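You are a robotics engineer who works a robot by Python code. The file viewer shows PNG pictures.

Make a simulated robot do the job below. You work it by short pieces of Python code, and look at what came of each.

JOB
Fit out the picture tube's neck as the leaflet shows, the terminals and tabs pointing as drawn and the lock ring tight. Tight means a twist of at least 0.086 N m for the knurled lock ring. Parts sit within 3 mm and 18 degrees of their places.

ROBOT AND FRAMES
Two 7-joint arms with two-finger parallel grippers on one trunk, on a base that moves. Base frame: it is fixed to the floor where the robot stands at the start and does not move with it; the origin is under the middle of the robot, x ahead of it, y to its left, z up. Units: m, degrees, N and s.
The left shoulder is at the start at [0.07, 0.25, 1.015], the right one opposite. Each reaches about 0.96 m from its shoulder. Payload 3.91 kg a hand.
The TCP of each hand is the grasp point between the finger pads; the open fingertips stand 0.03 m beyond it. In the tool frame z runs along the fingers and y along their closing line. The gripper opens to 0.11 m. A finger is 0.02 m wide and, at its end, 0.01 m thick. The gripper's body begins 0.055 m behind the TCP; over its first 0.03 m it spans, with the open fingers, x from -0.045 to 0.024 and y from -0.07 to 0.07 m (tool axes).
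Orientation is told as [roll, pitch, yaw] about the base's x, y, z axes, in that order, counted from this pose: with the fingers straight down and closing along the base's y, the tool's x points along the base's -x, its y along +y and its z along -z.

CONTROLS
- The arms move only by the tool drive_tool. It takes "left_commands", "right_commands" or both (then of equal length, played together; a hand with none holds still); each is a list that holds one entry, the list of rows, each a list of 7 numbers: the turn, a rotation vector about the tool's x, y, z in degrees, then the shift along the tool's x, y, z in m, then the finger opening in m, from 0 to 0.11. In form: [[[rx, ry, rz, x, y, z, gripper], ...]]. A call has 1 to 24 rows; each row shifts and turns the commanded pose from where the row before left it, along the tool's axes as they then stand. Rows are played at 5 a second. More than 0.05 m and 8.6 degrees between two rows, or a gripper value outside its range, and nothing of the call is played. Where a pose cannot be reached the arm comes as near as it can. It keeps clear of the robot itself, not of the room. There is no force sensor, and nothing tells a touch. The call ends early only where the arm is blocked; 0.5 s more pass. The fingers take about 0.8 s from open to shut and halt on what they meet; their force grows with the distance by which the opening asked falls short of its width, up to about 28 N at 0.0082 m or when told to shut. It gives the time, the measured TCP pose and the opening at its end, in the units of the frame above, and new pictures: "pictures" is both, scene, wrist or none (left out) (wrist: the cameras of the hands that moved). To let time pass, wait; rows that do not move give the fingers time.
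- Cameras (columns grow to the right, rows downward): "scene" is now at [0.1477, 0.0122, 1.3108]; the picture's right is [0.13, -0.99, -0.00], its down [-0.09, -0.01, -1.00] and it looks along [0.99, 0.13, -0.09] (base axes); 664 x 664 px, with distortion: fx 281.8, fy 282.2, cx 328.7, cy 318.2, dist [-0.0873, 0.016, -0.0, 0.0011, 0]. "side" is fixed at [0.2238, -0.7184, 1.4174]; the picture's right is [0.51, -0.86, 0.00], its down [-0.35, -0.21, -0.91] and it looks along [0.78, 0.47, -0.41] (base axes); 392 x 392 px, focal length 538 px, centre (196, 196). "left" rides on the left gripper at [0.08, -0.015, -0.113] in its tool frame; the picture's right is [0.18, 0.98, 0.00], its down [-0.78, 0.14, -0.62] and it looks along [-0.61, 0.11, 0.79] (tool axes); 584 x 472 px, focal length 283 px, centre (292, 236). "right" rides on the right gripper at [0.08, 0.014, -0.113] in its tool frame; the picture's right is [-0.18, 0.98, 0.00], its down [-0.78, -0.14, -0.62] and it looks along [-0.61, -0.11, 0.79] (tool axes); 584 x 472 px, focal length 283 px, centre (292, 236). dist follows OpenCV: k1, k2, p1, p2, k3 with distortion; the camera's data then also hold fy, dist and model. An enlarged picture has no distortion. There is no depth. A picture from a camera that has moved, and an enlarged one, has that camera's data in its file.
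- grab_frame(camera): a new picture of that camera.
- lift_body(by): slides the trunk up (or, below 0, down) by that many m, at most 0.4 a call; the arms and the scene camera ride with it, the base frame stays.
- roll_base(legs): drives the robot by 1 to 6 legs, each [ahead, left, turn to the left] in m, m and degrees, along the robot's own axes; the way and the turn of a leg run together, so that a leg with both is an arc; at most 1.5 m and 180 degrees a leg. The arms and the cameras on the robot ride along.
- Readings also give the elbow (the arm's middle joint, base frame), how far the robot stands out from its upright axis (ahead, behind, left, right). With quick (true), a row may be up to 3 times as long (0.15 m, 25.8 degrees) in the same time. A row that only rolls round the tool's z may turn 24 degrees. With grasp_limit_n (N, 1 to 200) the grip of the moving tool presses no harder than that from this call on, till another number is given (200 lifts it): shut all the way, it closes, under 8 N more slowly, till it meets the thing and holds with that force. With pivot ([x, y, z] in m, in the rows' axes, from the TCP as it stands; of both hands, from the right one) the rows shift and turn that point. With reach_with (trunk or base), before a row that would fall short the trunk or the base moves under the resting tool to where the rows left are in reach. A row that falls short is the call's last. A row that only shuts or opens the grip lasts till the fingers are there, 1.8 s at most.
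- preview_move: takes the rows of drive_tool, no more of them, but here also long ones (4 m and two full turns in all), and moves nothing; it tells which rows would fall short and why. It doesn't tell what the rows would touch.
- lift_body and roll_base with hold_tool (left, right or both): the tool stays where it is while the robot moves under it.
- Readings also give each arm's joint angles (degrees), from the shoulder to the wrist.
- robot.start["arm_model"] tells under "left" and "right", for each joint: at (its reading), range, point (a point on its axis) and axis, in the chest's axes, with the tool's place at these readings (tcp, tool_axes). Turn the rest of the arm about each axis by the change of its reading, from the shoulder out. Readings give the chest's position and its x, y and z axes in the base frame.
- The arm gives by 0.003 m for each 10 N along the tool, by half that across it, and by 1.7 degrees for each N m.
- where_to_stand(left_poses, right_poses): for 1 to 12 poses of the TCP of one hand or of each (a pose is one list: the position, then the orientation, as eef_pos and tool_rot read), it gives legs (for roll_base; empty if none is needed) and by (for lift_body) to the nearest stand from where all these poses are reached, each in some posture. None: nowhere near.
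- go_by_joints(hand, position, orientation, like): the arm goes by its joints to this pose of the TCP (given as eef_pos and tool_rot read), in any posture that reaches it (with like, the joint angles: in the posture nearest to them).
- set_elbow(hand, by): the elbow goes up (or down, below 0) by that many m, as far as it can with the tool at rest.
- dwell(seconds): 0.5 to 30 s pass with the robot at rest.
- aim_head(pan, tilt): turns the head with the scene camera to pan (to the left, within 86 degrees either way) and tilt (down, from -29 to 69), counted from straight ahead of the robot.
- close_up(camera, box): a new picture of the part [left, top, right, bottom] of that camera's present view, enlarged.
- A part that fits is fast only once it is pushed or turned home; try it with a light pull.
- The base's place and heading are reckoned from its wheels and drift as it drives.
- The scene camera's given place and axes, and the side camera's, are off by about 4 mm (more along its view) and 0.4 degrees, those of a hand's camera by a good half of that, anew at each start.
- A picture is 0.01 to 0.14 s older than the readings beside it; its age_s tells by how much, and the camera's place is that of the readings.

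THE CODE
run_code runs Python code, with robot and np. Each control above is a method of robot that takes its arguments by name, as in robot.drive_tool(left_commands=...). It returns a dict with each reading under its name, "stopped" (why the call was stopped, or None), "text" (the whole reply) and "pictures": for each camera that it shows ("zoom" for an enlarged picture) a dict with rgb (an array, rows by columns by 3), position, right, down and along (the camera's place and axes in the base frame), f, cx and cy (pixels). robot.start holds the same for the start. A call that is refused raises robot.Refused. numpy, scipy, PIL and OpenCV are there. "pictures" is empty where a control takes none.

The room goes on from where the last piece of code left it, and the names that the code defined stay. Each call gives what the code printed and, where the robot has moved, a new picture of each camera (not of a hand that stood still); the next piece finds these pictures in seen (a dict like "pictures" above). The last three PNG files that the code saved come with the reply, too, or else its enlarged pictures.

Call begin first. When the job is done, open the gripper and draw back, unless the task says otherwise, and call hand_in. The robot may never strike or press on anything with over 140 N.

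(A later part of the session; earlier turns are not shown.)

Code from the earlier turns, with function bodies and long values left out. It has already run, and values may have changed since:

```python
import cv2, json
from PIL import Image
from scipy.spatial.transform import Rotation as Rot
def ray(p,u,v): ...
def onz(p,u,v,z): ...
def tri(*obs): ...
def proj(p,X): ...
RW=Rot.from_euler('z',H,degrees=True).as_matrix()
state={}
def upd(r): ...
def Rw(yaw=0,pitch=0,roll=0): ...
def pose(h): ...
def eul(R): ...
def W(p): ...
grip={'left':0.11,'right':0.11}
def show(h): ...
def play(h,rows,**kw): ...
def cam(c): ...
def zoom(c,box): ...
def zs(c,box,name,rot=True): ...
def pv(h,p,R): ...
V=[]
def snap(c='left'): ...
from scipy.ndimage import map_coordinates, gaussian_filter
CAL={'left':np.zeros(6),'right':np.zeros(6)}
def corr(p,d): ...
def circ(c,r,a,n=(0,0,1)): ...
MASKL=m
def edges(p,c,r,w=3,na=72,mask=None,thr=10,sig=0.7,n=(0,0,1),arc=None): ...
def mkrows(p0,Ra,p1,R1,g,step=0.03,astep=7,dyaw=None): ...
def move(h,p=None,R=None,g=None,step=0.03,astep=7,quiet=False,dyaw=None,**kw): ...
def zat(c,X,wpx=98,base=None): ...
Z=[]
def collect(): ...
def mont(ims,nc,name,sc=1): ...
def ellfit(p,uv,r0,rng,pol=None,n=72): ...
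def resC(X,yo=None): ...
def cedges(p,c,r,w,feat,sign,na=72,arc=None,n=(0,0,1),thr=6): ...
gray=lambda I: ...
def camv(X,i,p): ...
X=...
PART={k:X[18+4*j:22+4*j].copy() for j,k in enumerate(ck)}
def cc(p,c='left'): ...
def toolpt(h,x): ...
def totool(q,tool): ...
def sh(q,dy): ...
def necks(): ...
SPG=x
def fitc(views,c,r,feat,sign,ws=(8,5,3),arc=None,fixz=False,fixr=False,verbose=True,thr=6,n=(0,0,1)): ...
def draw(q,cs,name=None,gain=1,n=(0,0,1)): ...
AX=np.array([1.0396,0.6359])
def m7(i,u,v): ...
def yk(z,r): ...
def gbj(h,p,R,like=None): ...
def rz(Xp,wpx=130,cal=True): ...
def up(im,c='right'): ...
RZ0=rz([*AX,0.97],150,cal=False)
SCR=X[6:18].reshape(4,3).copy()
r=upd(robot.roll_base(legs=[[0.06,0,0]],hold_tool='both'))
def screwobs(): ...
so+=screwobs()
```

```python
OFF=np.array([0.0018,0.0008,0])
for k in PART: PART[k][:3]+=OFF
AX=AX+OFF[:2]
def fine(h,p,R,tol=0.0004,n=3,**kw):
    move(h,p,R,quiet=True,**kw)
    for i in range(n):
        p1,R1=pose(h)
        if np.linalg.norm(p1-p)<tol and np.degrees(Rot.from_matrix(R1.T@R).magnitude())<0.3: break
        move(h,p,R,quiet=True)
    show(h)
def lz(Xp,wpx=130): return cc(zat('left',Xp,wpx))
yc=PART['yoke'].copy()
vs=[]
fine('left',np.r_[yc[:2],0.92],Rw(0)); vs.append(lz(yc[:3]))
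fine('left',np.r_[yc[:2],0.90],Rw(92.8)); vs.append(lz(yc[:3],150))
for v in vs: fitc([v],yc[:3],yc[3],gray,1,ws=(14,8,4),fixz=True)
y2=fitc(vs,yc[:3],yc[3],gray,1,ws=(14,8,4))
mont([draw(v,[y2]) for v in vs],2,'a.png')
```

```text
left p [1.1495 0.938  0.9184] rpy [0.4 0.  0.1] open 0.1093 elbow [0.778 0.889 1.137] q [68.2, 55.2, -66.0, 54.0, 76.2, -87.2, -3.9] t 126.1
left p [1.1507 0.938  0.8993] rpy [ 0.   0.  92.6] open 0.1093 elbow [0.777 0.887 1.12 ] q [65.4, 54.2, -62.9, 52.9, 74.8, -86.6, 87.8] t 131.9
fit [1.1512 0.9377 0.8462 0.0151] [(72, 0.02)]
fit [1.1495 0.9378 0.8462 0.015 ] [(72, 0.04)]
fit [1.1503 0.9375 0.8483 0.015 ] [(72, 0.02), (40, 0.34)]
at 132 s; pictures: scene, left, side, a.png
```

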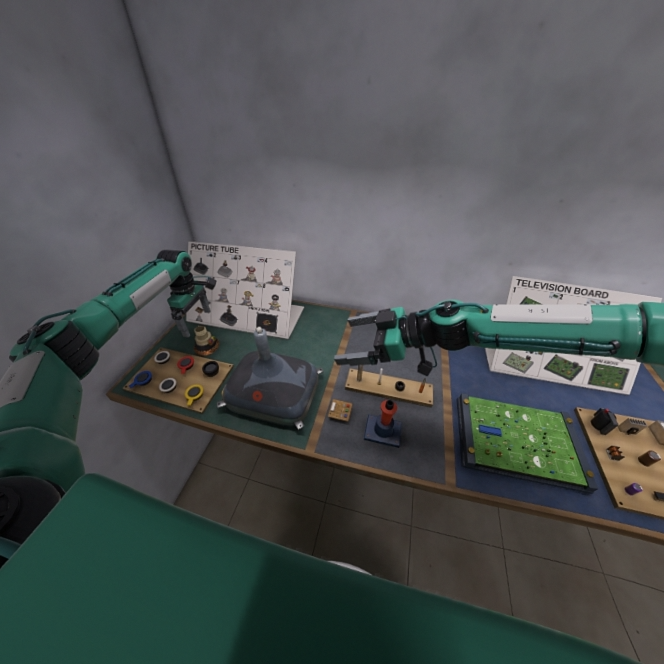

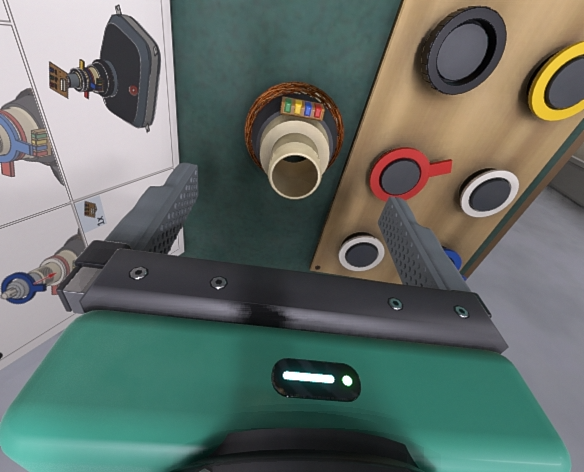

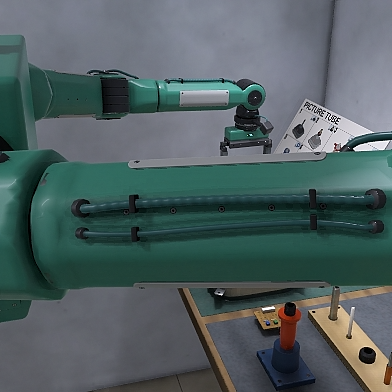

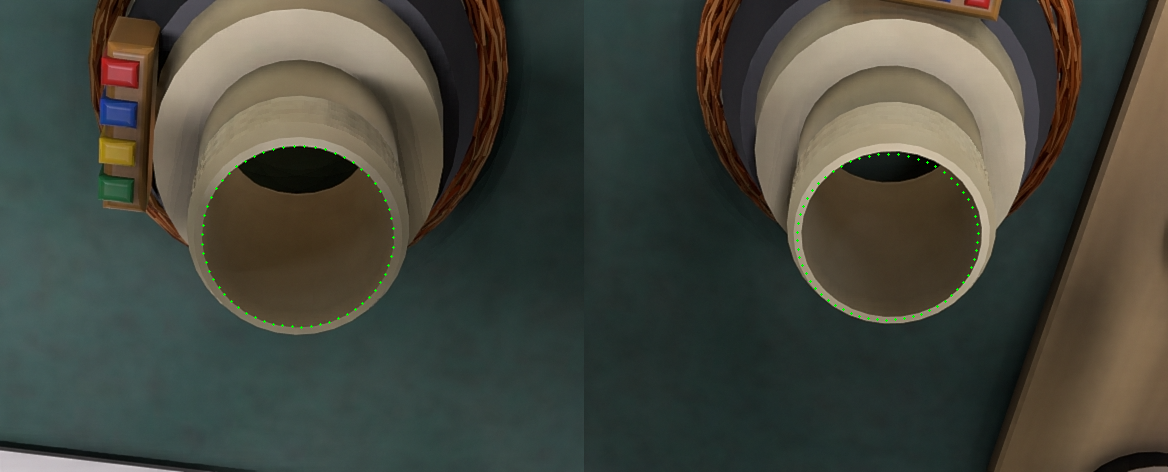

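```python
def rel(c=None):
    z=zat('left',yc[:3],150); q=cc(z); f=fitc([q],np.r_[1.1497,0.9378,yc[2]],0.0151,gray,1,ws=(20,8,4),fixr=True,verbose=False)
    p,R=pose('left'); return (R.T@(f[:3]-p)*1000).round(2), (p*1000).round(1), eul(R).round(2), (RW.T@np.array(state['chest position'])).round(4)
print(rel())
for i in range(4):
    play('left',[[0,0,0,0,0,0,0.11]]); print('zero',rel())
for i in range(3):
    play('left',[[0,0,0,0.0005,0,0,0.11]]); print('x+.5',rel())
for i in range(3):
    play('left',[[0,0,0,-0.0005,0,0,0.11]]); print('x-.5',rel())
for i in range(2):
    upd(robot.dwell(seconds=0.5)); print('dwell',rel())
```

```text
(array([-0.13,  1.18, 53.68]), array([1150.7,  938. ,  899.3]), array([ 0. ,  0. , 92.6]), array([0.4888, 0.3219, 1.2128]))
zero (array([-0.07,  0.89, 53.77]), array([1150.4,  938.1,  899.4]), array([ 0. ,  0. , 92.6]), array([0.4885, 0.3219, 1.2128]))
zero (array([ 0.  ,  0.87, 53.7 ]), array([1150.4,  938.1,  899.3]), array([ 0. ,  0. , 92.6]), array([0.4886, 0.3219, 1.2128]))
zero (array([-0.04,  0.88, 53.77]), array([1150.4,  938.1,  899.3]), array([ 0. ,  0. , 92.6]), array([0.4886, 0.3219, 1.2128]))
zero (array([-0.03,  0.87, 53.74]), array([1150.4,  938.1,  899.3]), array([ 0. ,  0. , 92.6]), array([0.4886, 0.3219, 1.2128]))
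x+.5 (array([ 0.41, -0.74, 52.13]), array([1150.1,  938.6,  896.9]), array([ 0. ,  0. , 92.6]), array([0.4886, 0.3219, 1.2128]))
x+.5 (array([-0.41,  1.41, 53.26]), array([1150.5,  936.9,  898.9]), array([ 0. ,  0. , 92.6]), array([0.4886, 0.3219, 1.2128]))
x+.5 (array([-1.88, -0.28, 51.02]), array([1150.5,  936.4,  898.1]), array([ 0. ,  0. , 92.6]), array([0.4886, 0.3219, 1.2128]))
x-.5 (array([-1.12,  0.07, 52.69]), array([1149.3,  937.2,  898. ]), array([ 0. ,  0. , 92.6]), array([0.4886, 0.3219, 1.2128]))
x-.5 (array([ 0.58,  0.58, 51.92]), array([1150. ,  938.6,  898.6]), array([ 0. ,  0. , 92.6]), array([0.4886, 0.3219, 1.2128]))
x-.5 (array([ 0.62,  0.4 , 51.84]), array([1149.8,  938.6,  898.6]), array([ 0. ,  0. , 92.6]), array([0.4886, 0.3219, 1.2128]))
dwell (array([ 0.74,  0.45, 51.77]), array([1149.9,  938.6,  898.5]), array([ 0. ,  0. , 92.6]), array([0.4886, 0.3219, 1.2128]))
dwell (array([ 0.54,  0.46, 51.71]), array([1149.9,  938.5,  898.5]), array([ 0. ,  0. , 92.6]), array([0.4886, 0.3219, 1.2128]))
at 137 s; pictures: scene, side, 262_zoom.png, 265_zoom.png, 268_zoom.png
```

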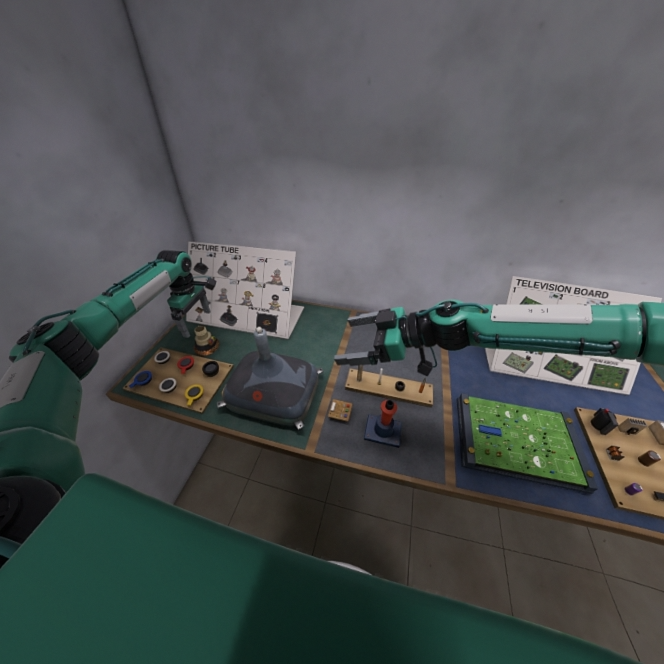

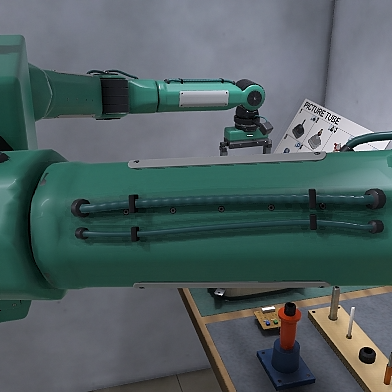

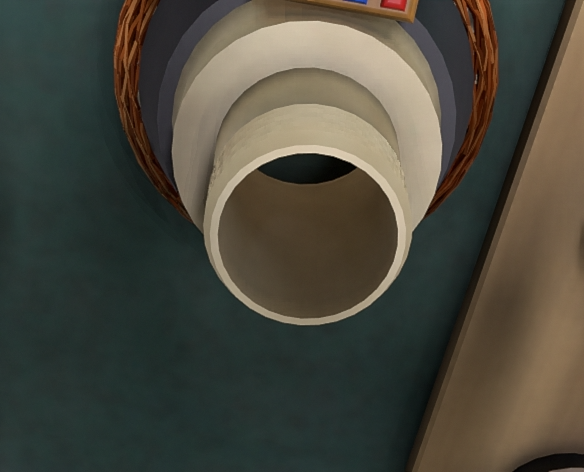

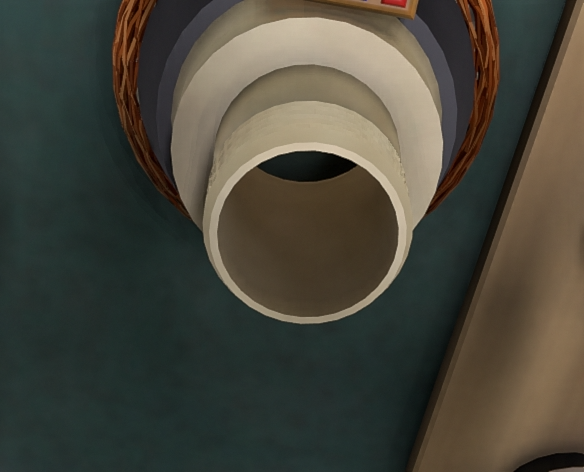

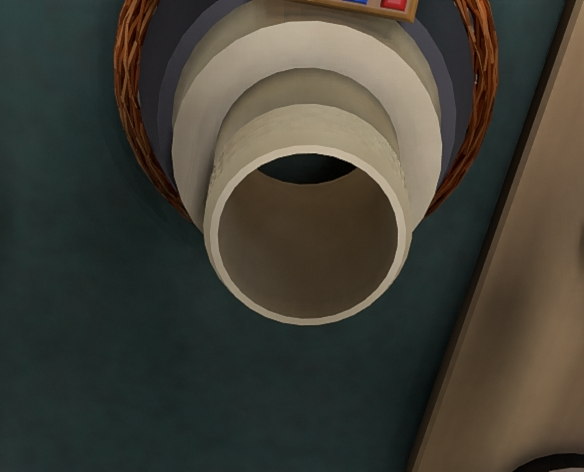

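```python
L_=[totool(list(z.values())[0],list(z.values())[0]['tool']) for z in Z]+[totool(v,v['tool']) for v in V]
print((np.array([l['position'] for l in L_])*1000).round(2)); print(np.array([np.r_[l['along'],l['right']] for l in L_]))
```

```text
[[  81.11  -14.08 -112.42]
 [  80.81  -14.21 -112.31]
 [  79.61  -13.84 -114.47]
 [  81.46  -14.49 -113.3 ]
 [  80.42  -15.18 -112.69]
 [  80.15  -14.76 -113.69]
 [  79.8   -14.65 -111.37]
 [  81.28  -15.72 -113.6 ]
 [  79.13  -15.09 -114.11]
 [  79.26  -13.11 -112.36]
 [  79.63  -15.64 -113.34]
 [  79.69  -14.29 -112.64]
 [  80.03  -14.14 -113.3 ]
 [  79.17  -15.33 -111.89]
 [  80.25  -15.02 -111.93]
 [  81.72  -16.21 -111.42]
 [  79.92  -16.2  -113.66]
 [  78.72  -15.41 -113.04]
 [  79.94  -13.9  -111.27]
 [  81.11  -14.08 -112.42]]
[[-0.606   0.1087  0.7879  0.1779  0.984   0.0011]
 [-0.6053  0.1106  0.7882  0.179   0.9838 -0.0006]
 [-0.6043  0.1097  0.7891  0.1788  0.9838  0.0004]
 [-0.6047  0.1098  0.7888  0.1795  0.9837  0.0005]
 [-0.6056  0.1115  0.788   0.1789  0.9839 -0.0016]
 [-0.6057  0.1103  0.7879  0.1766  0.9843 -0.0021]
 [-0.6062  0.1095  0.7877  0.1783  0.984   0.0005]
 [-0.6053  0.1121  0.788   0.1793  0.9838 -0.0023]
 [-0.607   0.1119  0.7867  0.1785  0.9839 -0.0023]
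 [-0.6053  0.1086  0.7884  0.1775  0.9841  0.0007]
 [-0.6058  0.1098  0.788   0.1781  0.984  -0.0001]
 [-0.6058  0.1106  0.7879  0.1789  0.9838 -0.0005]
 [-0.6064  0.1081  0.7878  0.1773  0.9842  0.0014]
 [-0.6036  0.1113  0.7895  0.1791  0.9838 -0.0018]
 [-0.6072  0.1087  0.787   0.1779  0.9841  0.0013]
 [-0.6043  0.1109  0.7891  0.1813  0.9834  0.0005]
 [-0.606   0.1097  0.7878  0.1781  0.984   0.    ]
 [-0.6035  0.1121  0.7896  0.1804  0.9836 -0.0017]
 [-0.6039  0.1085  0.7896  0.1782  0.984   0.0011]
 [-0.606   0.1087  0.7879  0.1779  0.984   0.0011]]
at 137 s; pictures: none, as the robot has not moved
```

```python
MNT={}
def mean_mount(L_):
    p=np.mean([l['position'] for l in L_],0); M=np.mean([np.stack([l['right'],l['down'],l['along']],1) for l in L_],0); U,_,Vt=np.linalg.svd(M); M=U@Vt
    return dict(position=p,right=M[:,0],down=M[:,1],along=M[:,2])
MNT['left']=corr(mean_mount(L_),CAL['left']); print(MNT)
F0={'f':283.,'cx':292.,'cy':236.,'rgb':np.zeros((472,584,3),np.uint8)}
FL=np.diag([-1.,1,-1])   # tool -> 'hand-up' frame U (x ahead, y left, z up at yaw 0)
def ucam(z,h='left'):
    q={k:z[k] for k in('f','cx','cy','rgb')}
    for k in('position','right','down','along'): q[k]=FL@MNT[h][k]
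    return q
def uz(Xu,wpx=130,h='left'):
    u,v=proj(ucam(F0,h),Xu)[0]; hp=wpx*472/584
    l=min(max(0,u-wpx/2),584-wpx); t=min(max(0,v-hp/2),472-hp)
    z=zoom(h,[l,t,l+wpx,t+hp]); q=ucam(z,h); q['raw']=z; return q
def rel():
    q=uz([0,0,-0.053],150); f=fitc([q],np.r_[0,0,-0.053],0.0151,gray,1,ws=(20,8,4),fixr=True,verbose=False)
    p,R=pose('left'); return (f[:3]*1000).round(2), (p*1000).round(1), eul(R).round(2)
print(rel())
for d in [(.5,0,0)]*3+[(-.5,0,0)]*3+[(0,.5,0)]*2+[(0,-.5,0)]*2+[(0,0,-2),(0,0,2),(0,0,0)]:
    play('left',[[0,0,0,*(FL@np.array(d)/1000),0.11]]); print(d,rel())
```

```text
{'left': {'position': array([ 0.0824, -0.0159, -0.117 ]), 'right': array([0.1745, 0.9846, 0.0006]), 'down': array([-0.7764,  0.138 , -0.6149]), 'along': array([-0.6056,  0.1069,  0.7886])}}
(array([ -0.94,  -0.19, -51.69]), array([1149.9,  938.5,  898.5]), array([ 0. ,  0. , 92.6]))
(0.5, 0, 0) (array([ -1.69,   0.51, -51.22]), array([1150.6,  939.2,  898.3]), array([ 0. ,  0. , 92.6]))
(0.5, 0, 0) (array([ -2.26,  -0.03, -51.72]), array([1149.8,  939.9,  895.8]), array([ 0. ,  0. , 92.6]))
(0.5, 0, 0) (array([ -3.14,   0.01, -52.03]), array([1149.3,  940.6,  899.3]), array([ 0. ,  0. , 92.6]))
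(-0.5, 0, 0) (array([ -2.8 ,   0.58, -51.47]), array([1150.7,  940.5,  897.6]), array([ 0. ,  0. , 92.6]))
(-0.5, 0, 0) (array([ -2.59,   1.15, -51.74]), array([1150.5,  939. ,  897.9]), array([ 0. ,  0. , 92.6]))
(-0.5, 0, 0) (array([ -1.49,   1.21, -52.39]), array([1151.4,  939.3,  898.5]), array([ 0. ,  0. , 92.6]))
(0, 0.5, 0) (array([ -1.55,   1.36, -52.45]), array([1151.4,  939.3,  898.5]), array([ 0. ,  0. , 92.6]))
(0, 0.5, 0) (array([ -1.45,   0.49, -52.55]), array([1150. ,  938.6,  899.6]), array([ 0. ,  0. , 92.6]))
(0, -0.5, 0) (array([ -0.6 ,   0.9 , -52.56]), array([1150.3,  938.5,  899.1]), array([ 0. ,  0. , 92.6]))
(0, -0.5, 0) (array([ -0.66,   0.92, -52.62]), array([1150.4,  938.6,  899.1]), array([ 0. ,  0. , 92.6]))
(0, 0, -2) (array([ -0.7 ,   1.01, -50.06]), array([1151. ,  938.8,  895.8]), array([ 0. ,  0. , 92.6]))
(0, 0, 2) (array([ -0.84,   1.26, -51.61]), array([1151.1,  937.1,  897.6]), array([ 0. ,  0. , 92.6]))
(0, 0, 0) (array([ -0.83,   1.27, -51.62]), array([1151.1,  937.1,  897.6]), array([ 0. ,  0. , 92.6]))
at 144 s; pictures: scene, side, 292_zoom.png, 294_zoom.png, 296_zoom.png
```

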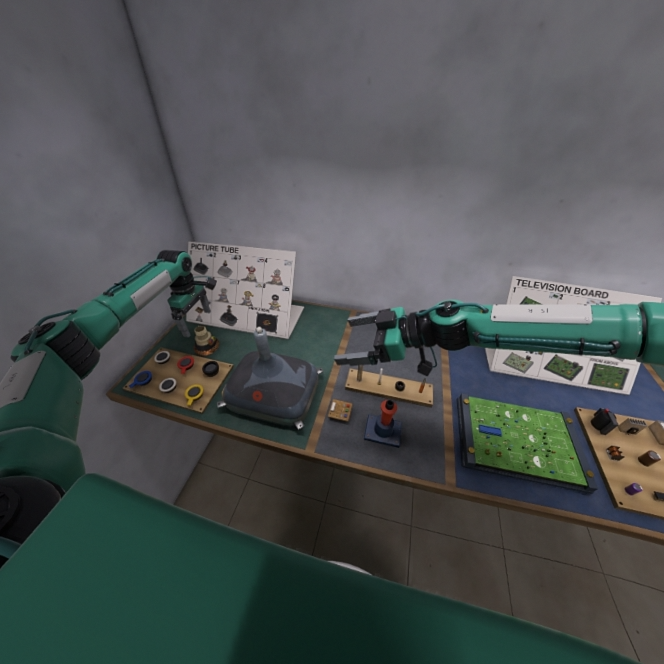

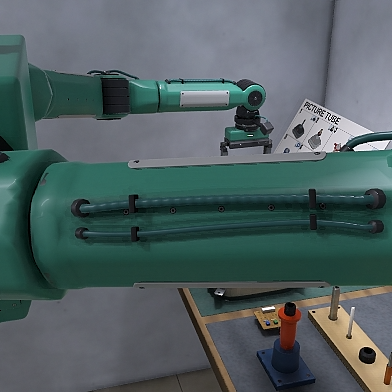

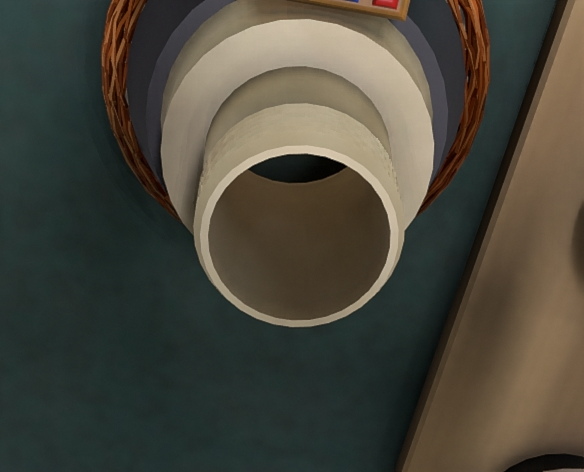

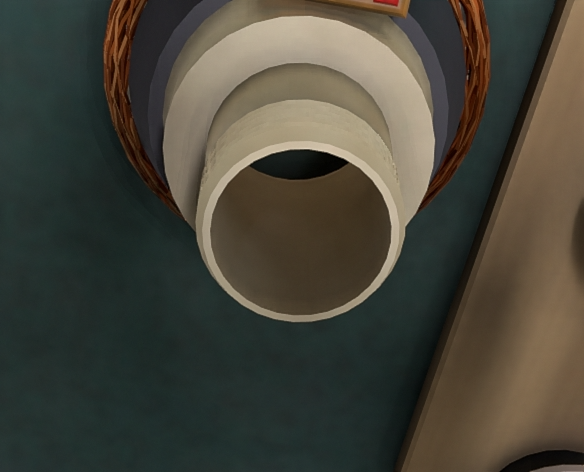

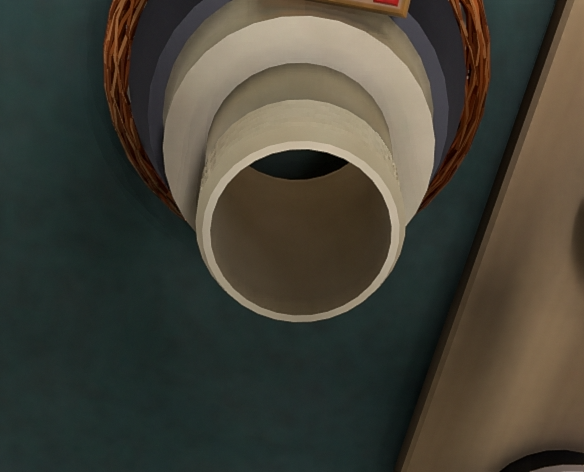

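```python
def du(d=(0,0,0),dyaw=0,g=None,step=0.01,astep=7,h='left',tilt=(0,0),quiet=True,**kw):
    """relative move in hand-up frame (m, deg)"""
    if g is not None: grip[h]=g
    d=np.array(d,float); rv=np.array([tilt[0],tilt[1],dyaw],float)
    n=int(max(1,np.ceil(np.linalg.norm(d)/step-1e-9),np.ceil(np.linalg.norm(rv)/astep-1e-9)))
    rows=[];Rk=np.eye(3); dR=Rot.from_rotvec(np.radians(FL@rv/n)).as_matrix()
    for i in range(n):
        rows.append([*map(float,FL@rv/n),*map(float,Rk.T@FL@d/n),float(grip[h])]); Rk=Rk@dR
    r=play(h,rows,**kw)
    if not quiet: show(h)
    return r
def ufit(c,r,feat,sign,wpx=150,ws=(20,8,4),name=None,**kw):
    q=uz(c,wpx); f=fitc([q],np.array(c,float),r,feat,sign,ws=ws,**kw)
    if name: draw(q,[f],name)
    return f,q
du([-0.0008,0.0012,-0.03],g=0.06)
f,q=ufit([0,0,-0.0216],0.0151,gray,1,fixr=True)
du([f[0],f[1],f[2]])
f,q=ufit([0,0,0],0.0151,gray,1,fixr=True,wpx=180,name='a.png'); show('left')
```

```text
fit [-0.0021 -0.0004 -0.0219  0.0151] [(72, 0.03)]
fit [ 0.0017 -0.0005  0.0006  0.0151] [(72, 0.04)]
left p [1.1485 0.936  0.8459] rpy [ 0.1  0.1 92.6] open 0.0604 elbow [0.787 0.873 1.1  ] q [61.8, 51.8, -63.7, 48.9, 75.0, -81.3, 86.3] t 146.2
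at 146 s; pictures: scene, left, side, a.png
```

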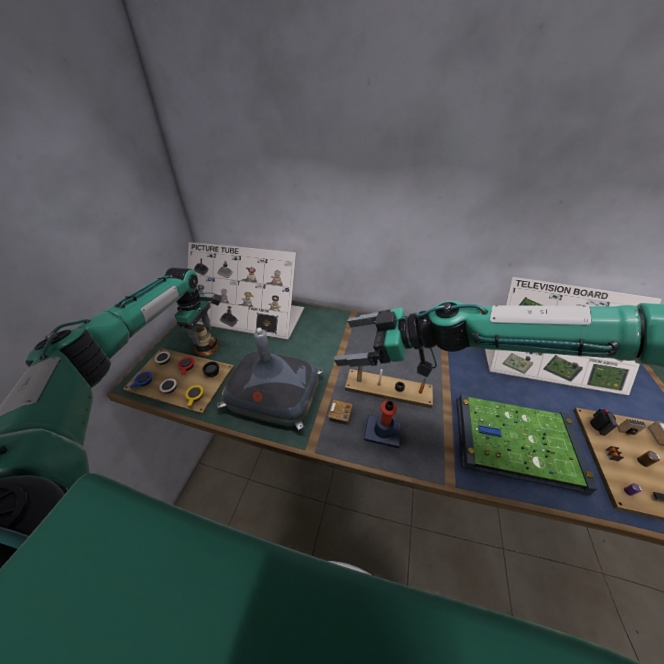

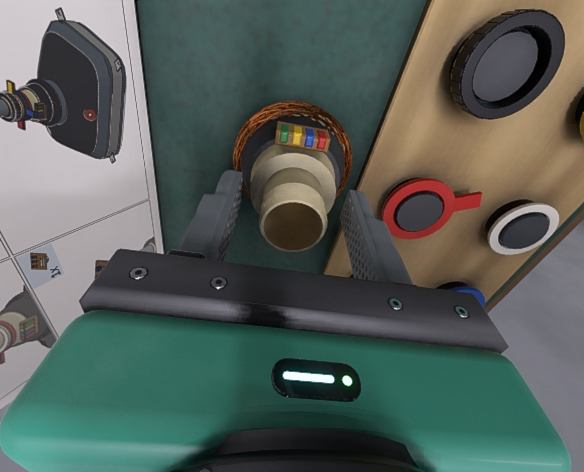

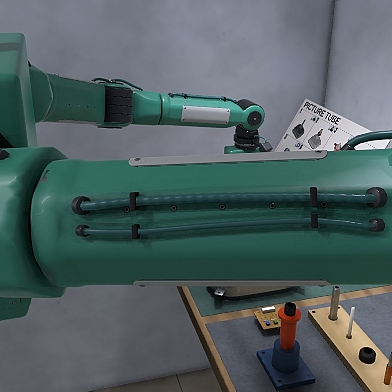

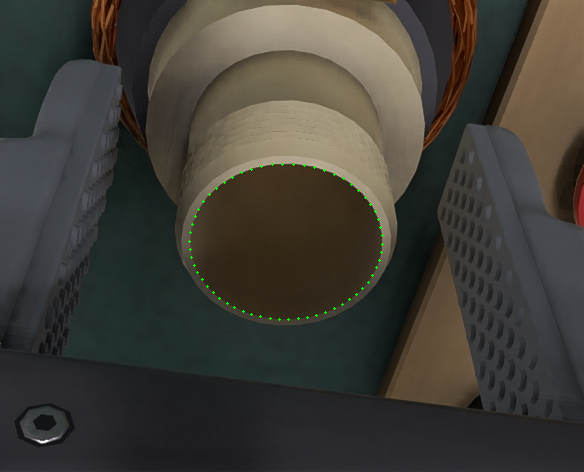

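```python
du([0.0013,-0.0004,0]); f,q=ufit([0,0,0],0.0151,gray,1,fixr=True,wpx=180)
du(g=0.04); du(g=0.0,grasp_limit_n=20); print(state['left_opening'])
f,q=ufit([0,0,0],0.0151,gray,1,fixr=True,wpx=180)
du([0,0,0.04],step=0.008); show('left')
f,q=ufit([0,0,0],0.0151,gray,1,fixr=True,wpx=180,name='a.png')
```

```text
fit [0.0004 0.0001 0.0009 0.0151] [(72, 0.03)]
0.0343
fit [ 0.0011 -0.0003  0.0008  0.0151] [(65, 0.01)]
left p [1.1502 0.9364 0.8849] rpy [ 0.4  0.  92.4] open 0.0343 elbow [0.777 0.883 1.117] q [64.3, 53.3, -62.8, 51.7, 74.4, -85.6, 87.4] t 149.9
fit [ 0.0011 -0.0003  0.0007  0.0151] [(72, 0.01)]
at 150 s; pictures: scene, left, side, a.png
```

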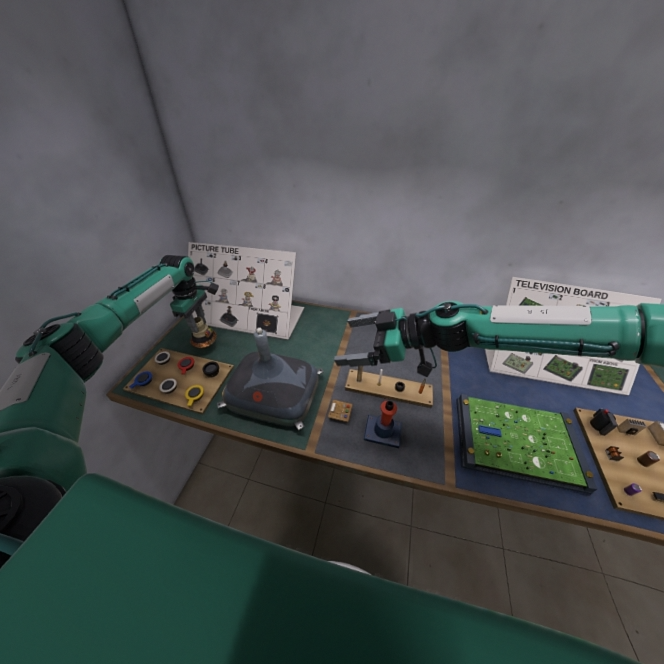

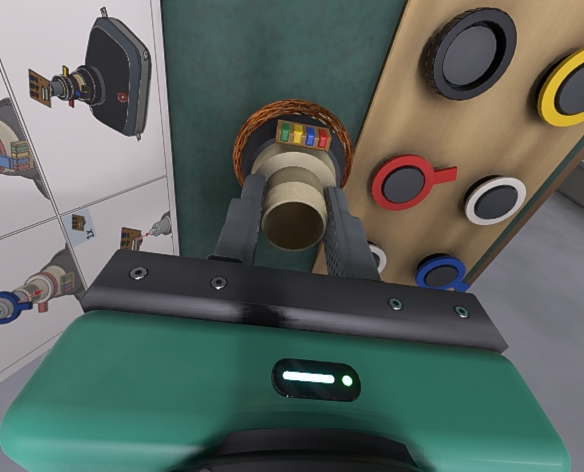

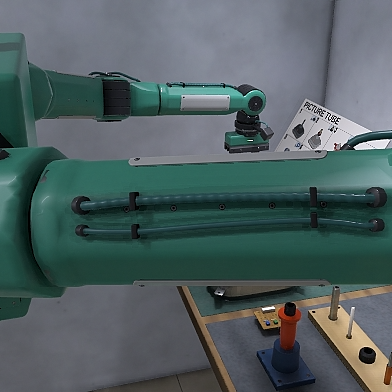

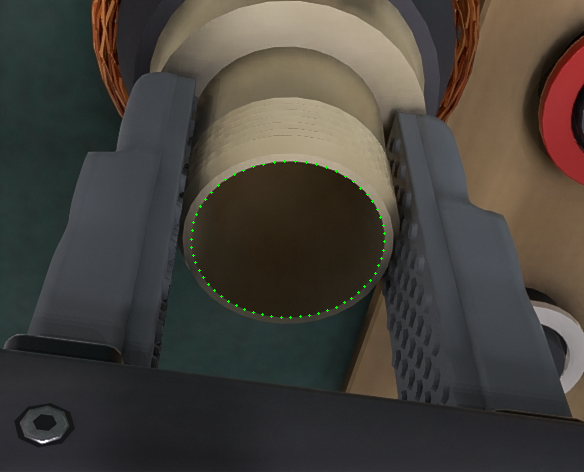

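```python
YH=f.copy()
fc=fitc([q],np.r_[0.001,0,-0.0333],0.026,gray,-1,ws=(12,6,3),arc=(130,230),fixr=True,fixz=True)
move('left',[1.12,0.92,1.145],Rw(92.6),step=0.02)
move('left',[1.041,0.71,1.145],Rw(0.6),step=0.02)
def w2u(Xw,h='left'): p,R=pose(h); return FL@R.T@(np.array(Xw)-p)
def u2w(Xu,h='left'): p,R=pose(h); return p+R@FL@np.array(Xu)
c=w2u([*AX,1.0171]); f,q=ufit(c,0.0052,gray,0,wpx=98,ws=(10,5,3),name='a.png',fixz=True,arc=(-100,100)); print(u2w(f[:3]))
```

```text
fit [ 0.0011 -0.0003 -0.0333  0.026 ] [(41, 0.04)]
left p [1.119  0.9196 1.1457] rpy [-0.3  0.  92.7] open 0.0343 elbow [0.768 0.908 1.208] q [85.7, 59.3, -60.3, 64.8, 76.0, -111.9, 94.4] t 153.2
left p [1.0413 0.7094 1.1462] rpy [-0.1 -0.2  0.7] open 0.0343 elbow [0.753 0.918 1.222] q [85.4, 62.0, -67.5, 102.4, 91.7, -108.3, 40.4] t 156.3
fit [-0.0023 -0.074  -0.1292  0.0059] [(64, 0.03)]
[1.0403 0.6352 1.0171]
at 156 s; pictures: scene, left, side, a.png
```

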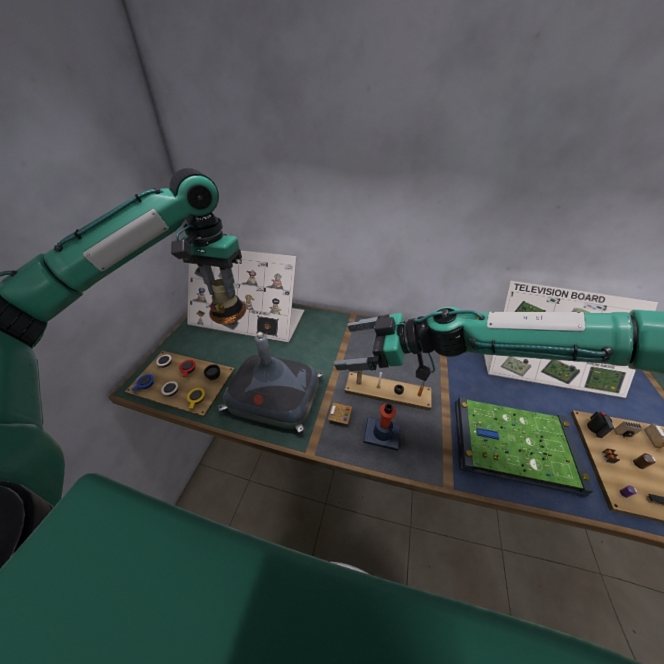

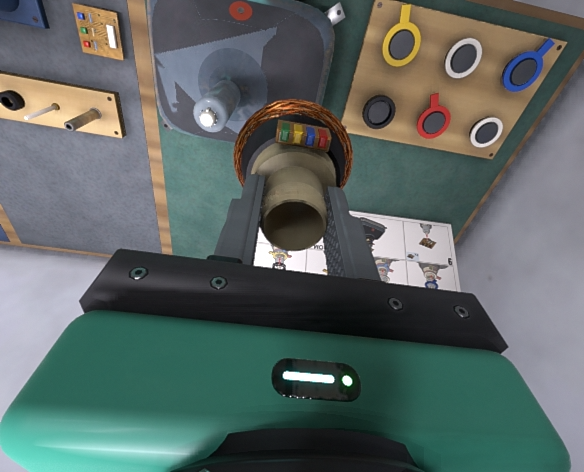

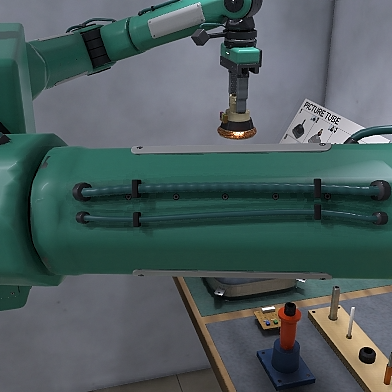

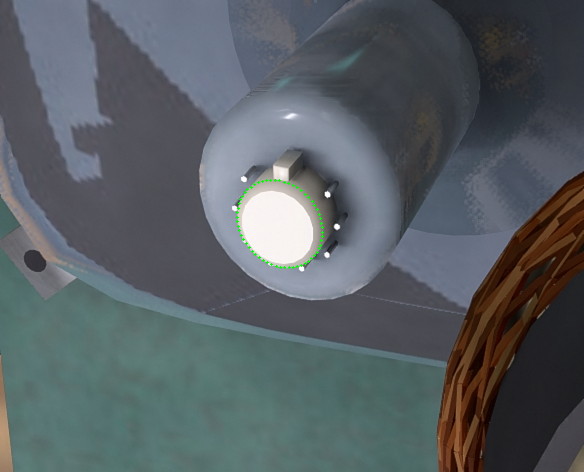

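```python
f=fitc([q],np.r_[f[:2]+[0.0003,-0.0003],f[2]],0.005,gray,-1,ws=(8,4,3),fixz=True); print(u2w(f[:3]))
AX=u2w(f[:3])[:2]*0.6+AX*0.4; print(AX)
du([f[0]-YH[0],f[1]-YH[1],0],step=0.02); du([0,0,-0.035]); show('left')
print('yoke',u2w(YH[:3]))
def sz(Xp,wpx=111): return zat('scene',Xp,wpx)
def axisoff(q,pts):
    pass
a=rz([*AX,1.03],200); b=sz([*AX,1.02])
mont([up(a['rgb']),b['rgb']],2,'a.png')
```

```text
fit [-0.0018 -0.0744 -0.1292  0.005 ] [(69, 0.07)]
[1.0409 0.6347 1.0171]
[1.0411 0.6355]
left p [1.0373 0.6365 1.1096] rpy [0.  0.  0.7] open 0.0343 elbow [0.784 0.899 1.217] q [83.1, 56.6, -71.4, 107.5, 89.9, -103.2, 50.5] t 159.0
yoke [1.0384 0.6362 1.1103]
at 159 s; pictures: scene, left, side, a.png
```

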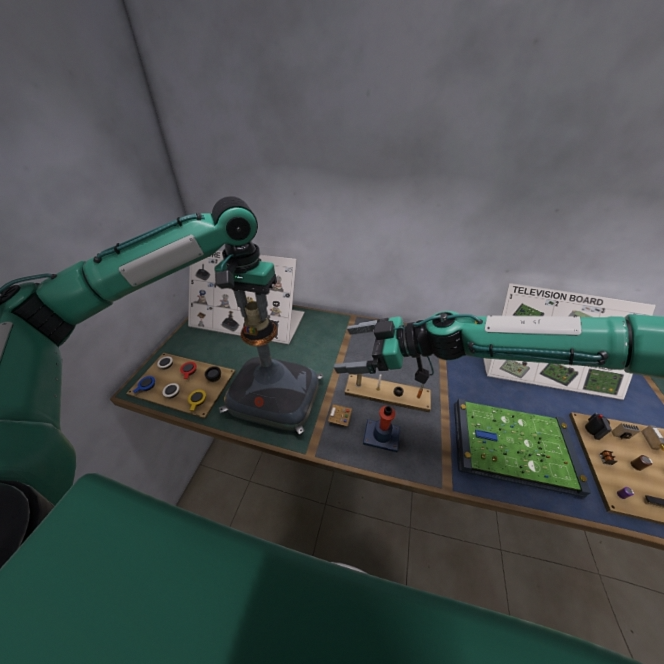

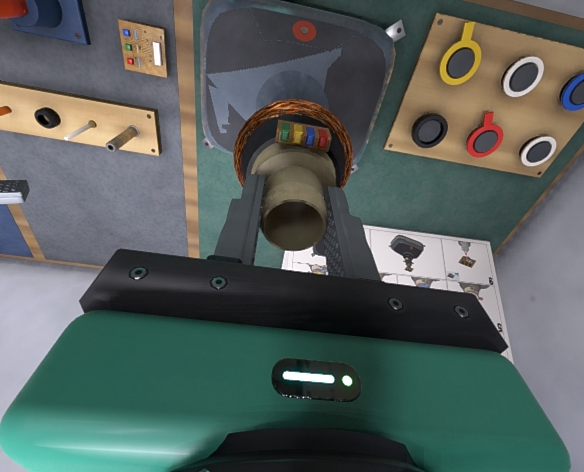

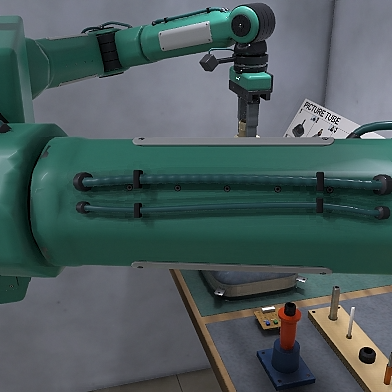

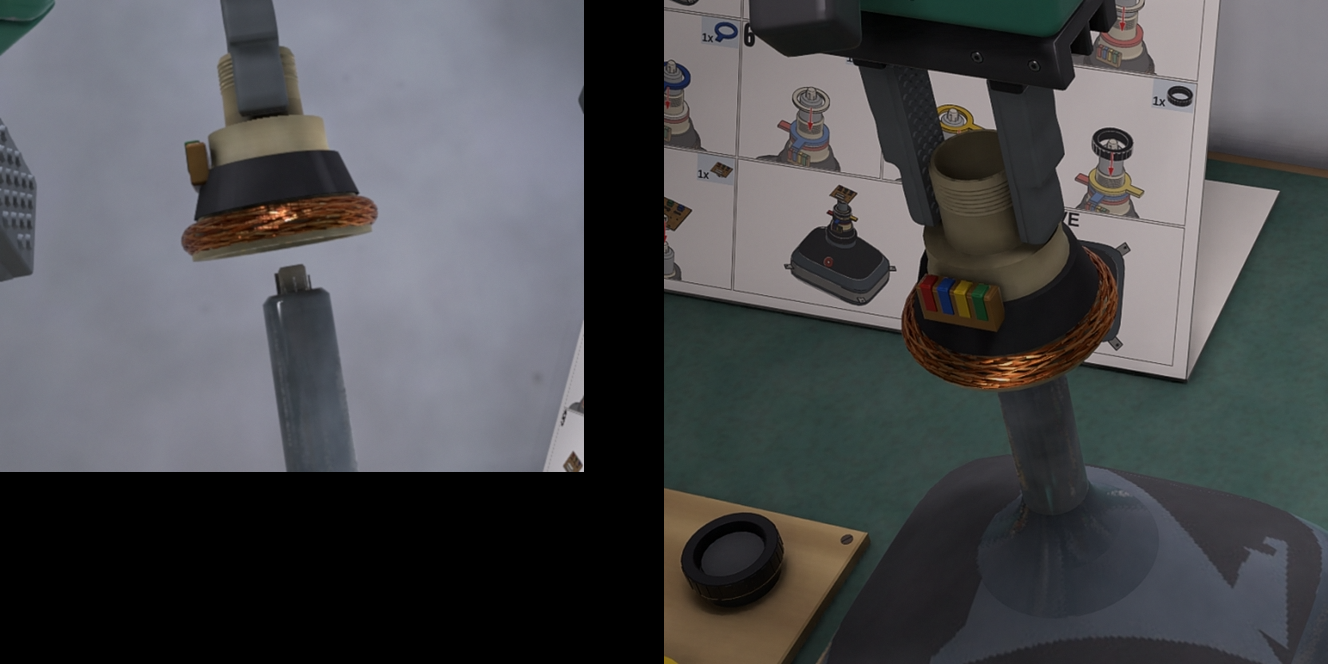

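```python
def rect(q,zlo,zhi,hw=0.05,res=0.0002,ax=None):
    ax=AX if ax is None else ax
    d=ax-q['position'][:2]; d/=np.linalg.norm(d); e=np.array([d[1],-d[0]])  # to the viewer's right
    xs=np.arange(-hw,hw,res)+res/2; zs=np.arange(zhi,zlo,-res)-res/2
    Xg,Zg=np.meshgrid(xs,zs); P=np.c_[ax[0]+Xg.ravel()*e[0],ax[1]+Xg.ravel()*e[1],Zg.ravel()]
    uv=proj(q,P).reshape(*Xg.shape,2).astype(np.float32)-0.5
    im=cv2.remap(q['rgb'],uv[...,0],uv[...,1],cv2.INTER_CUBIC)
    return dict(im=im,xs=xs,zs=zs,e=e,res=res)
def sil(rc,z0,z1,r,w=0.004):
    m=(rc['zs']>z0)&(rc['zs']<z1); pr=gaussian_filter(rc['im'][m].astype(float).mean(0),(1,0)); g=np.linalg.norm(np.gradient(pr,axis=0),axis=1); xs=rc['xs']; o=[]
    for sg in(-1,1):
        k=np.where(abs(xs-sg*r)<w)[0]; j=k[np.argmax(g[k])]; wt=np.maximum(g[j-3:j+4]-0.5*g[j],0); o.append((xs[j-3:j+4]*wt).sum()/wt.sum())
    return np.array([(o[0]+o[1])/2,(o[1]-o[0])/2])*1000
def rshow(rc,gain=1.0):
    im=np.clip(rc['im']*gain,0,255).astype(np.uint8); Hh,Ww=im.shape[:2]
    im[::6,Ww//2]=(0,255,0)
    for z in np.arange(np.ceil(rc['zs'][-1]*100),np.floor(rc['zs'][0]*100)+1)/100:
        y=int(np.argmin(abs(rc['zs']-z))); im[y,:25]=(255,255,0); im[y,-25:]=(255,255,0); cv2.putText(im,'%.2f'%z,(27,y+4),0,0.4,(255,255,0),1)
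    return im
ra=rect(a,0.96,1.12);rb=rect(b,0.96,1.12)
print(ra['e'],'neck',sil(ra,0.97,0.995,0.0145),'collar',sil(ra,1.074,1.077,0.026),'sleeve',sil(ra,1.082,1.092,0.017))
print(rb['e'],'neck',sil(rb,0.962,0.975,0.0145))
mont([rshow(ra),rshow(rb,1.5)],2,'a.png')
```

```text
[ 0.9992 -0.039 ] neck [-2.071  14.3679] collar [-4.1103 25.9866] sleeve [-3.9713 17.3304]
[ 0.5694 -0.822 ] neck [-0.1811 13.1794]
at 159 s; pictures: a.png
```

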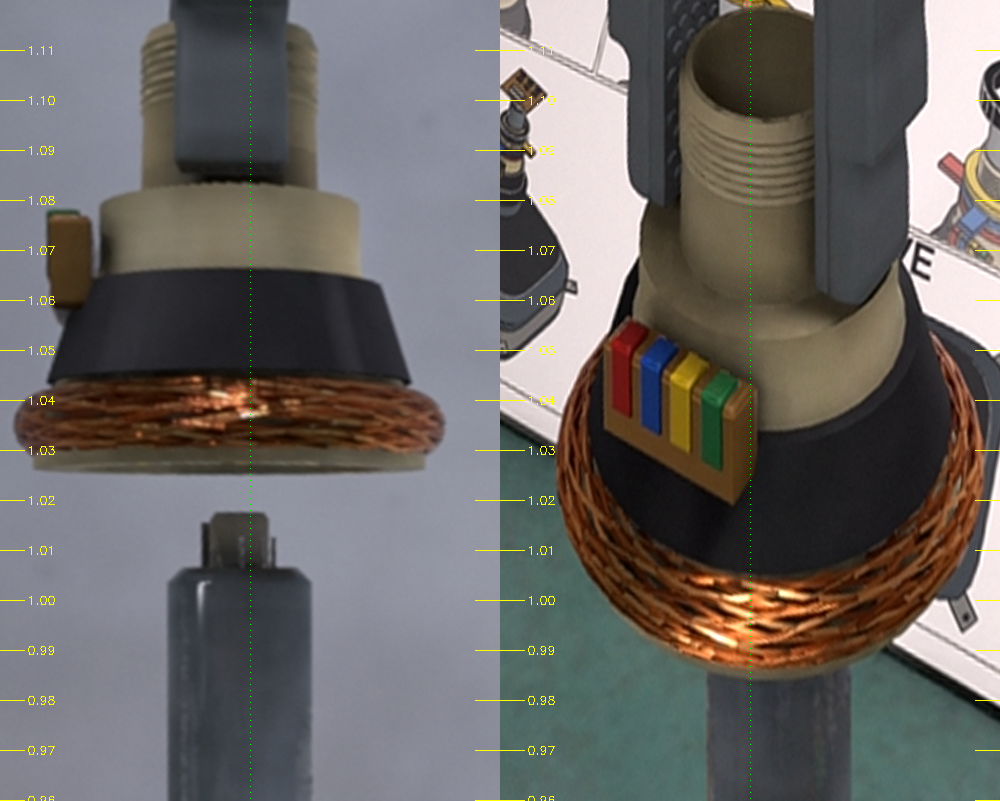

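```python
def sil2(rc,z0,z1,r,c0,w=0.003):
    r2=dict(rc); r2['xs']=rc['xs']-c0; o=sil(r2,z0,z1,r,w); o[0]+=c0*1000; return o.round(2)
def ycheck(name='a.png'):
    z=u2w(YH[:3])[2]
    a=rz([*AX,z-0.07],200); b=sz([*AX,z-0.07]); ra=rect(a,0.90,z+0.02);rb=rect(b,0.88,z+0.02)
    print('rim z',round(z,4),'R: neck lo',sil2(ra,0.925,0.935,0.0145,-0.002),'neck hi',sil2(ra,z-0.10,z-0.09,0.0145,-0.002),'collar',sil2(ra,z-0.035,z-0.033,0.026,-0.002),'sleeve',sil2(ra,z-0.026,z-0.018,0.017,-0.002))
    print('S: neck',sil2(rb,0.92,0.93,0.0145,0.005),'copper',sil2(rb,z-0.087,z-0.081,0.0435,0.005))
    mont([rshow(ra),rshow(rb,1.5)],2,name)
du([0.002,0,0]); du([0,0,-0.042],step=0.007); show('left'); ycheck()
```

```text
left p [1.0397 0.6337 1.0669] rpy [-0.1  0.   0.8] open 0.0343 elbow [0.78  0.895 1.194] q [78.5, 56.5, -71.5, 107.6, 86.3, -100.2, 50.0] t 161.1
rim z 1.0676 R: neck lo [-2.1  14.25] neck hi [-2.09 14.34] collar [-2.83 28.  ] sleeve [-0.84 17.5 ]
S: neck [ 5.6  14.82] copper [ 7.35 42.46]
at 161 s; pictures: scene, left, side, a.png
```

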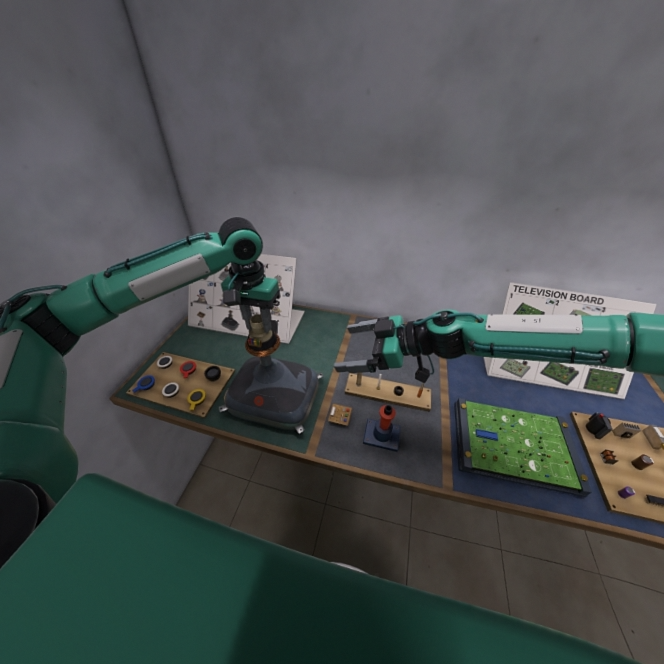

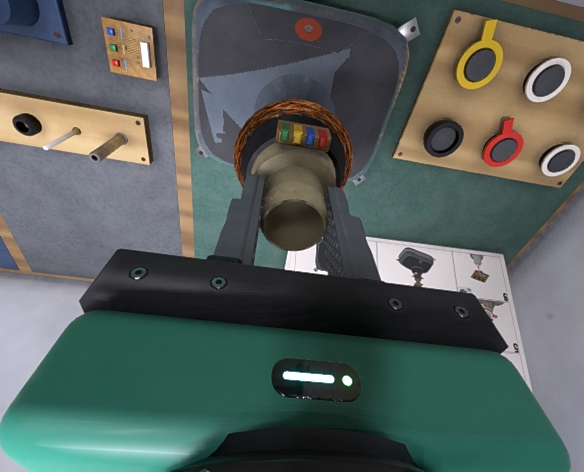

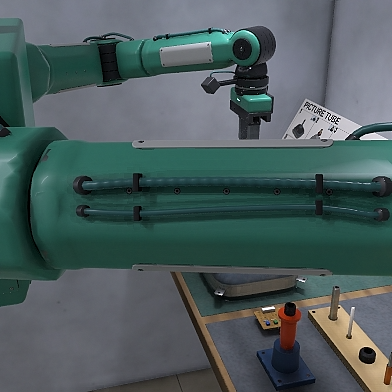

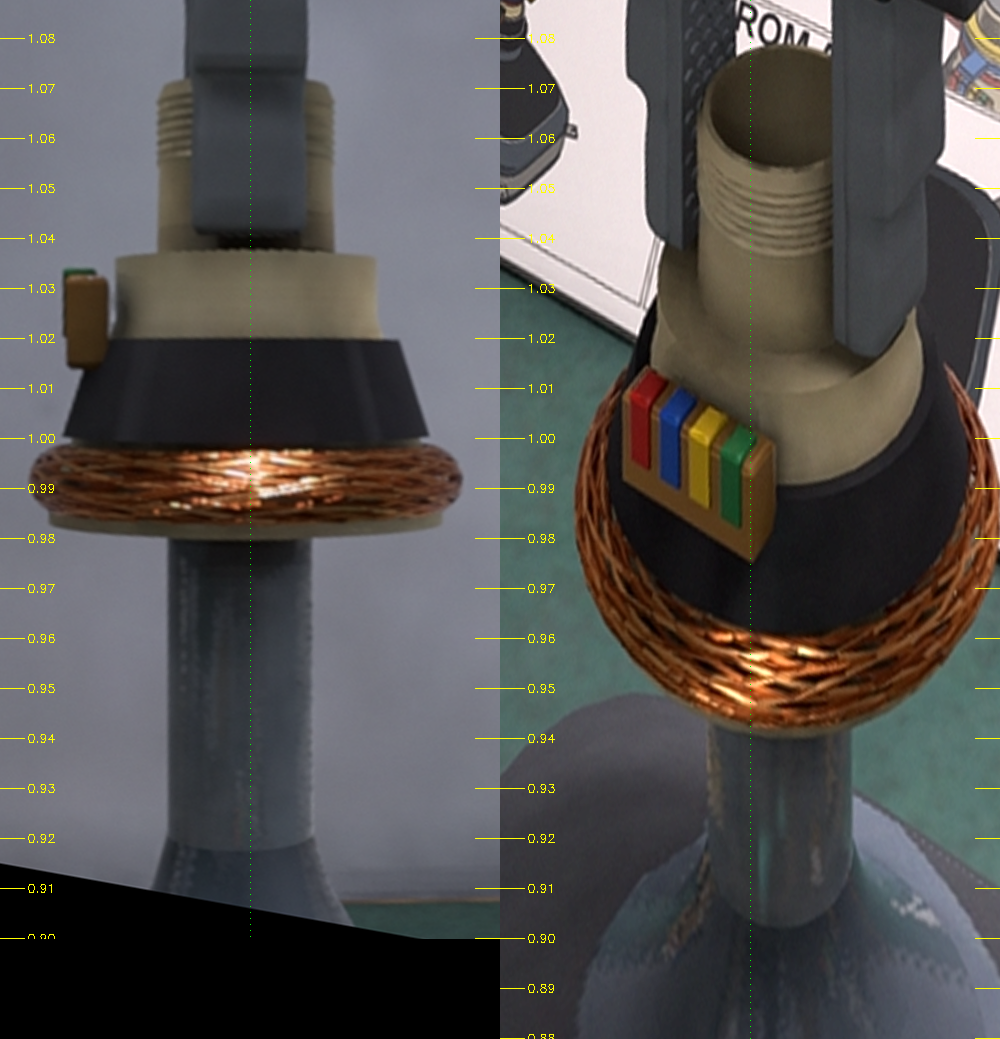

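```python
def ycheck(name='a.png'):
    z=u2w(YH[:3])[2]
    a=rz([*AX,z-0.07],200); b=sz([*AX,z-0.07]); ra=rect(a,0.88,z+0.02,0.056);rb=rect(b,0.86,z+0.02,0.056)
    print('rim z',round(z,4),'R: neck',sil2(ra,0.925,0.935,0.0145,-0.002),'sleeve',sil2(ra,z-0.026,z-0.018,0.017,-0.002),'copper',sil2(ra,z-0.077,z-0.074,0.043,-0.002))
    print('S: neck',sil2(rb,0.92,0.93,0.0145,0.005),'copper',sil2(rb,z-0.085,z-0.080,0.043,0.006))
    mont([rshow(ra),rshow(rb,1.5)],2,name)
du([-0.001,0.0013,-0.003]); show('left'); ycheck()
```

```text
left p [1.0385 0.6377 1.0651] rpy [-0.1 -0.1  0.8] open 0.0343 elbow [0.78  0.893 1.194] q [78.2, 57.0, -71.5, 107.8, 86.2, -99.9, 49.7] t 161.7
rim z 1.0658 R: neck [-2.03 14.27] sleeve [-2.34 17.36] copper [-2.27 42.85]
S: neck [ 5.53 14.8 ] copper [ 4.19 42.41]
at 162 s; pictures: scene, left, side, a.png
```

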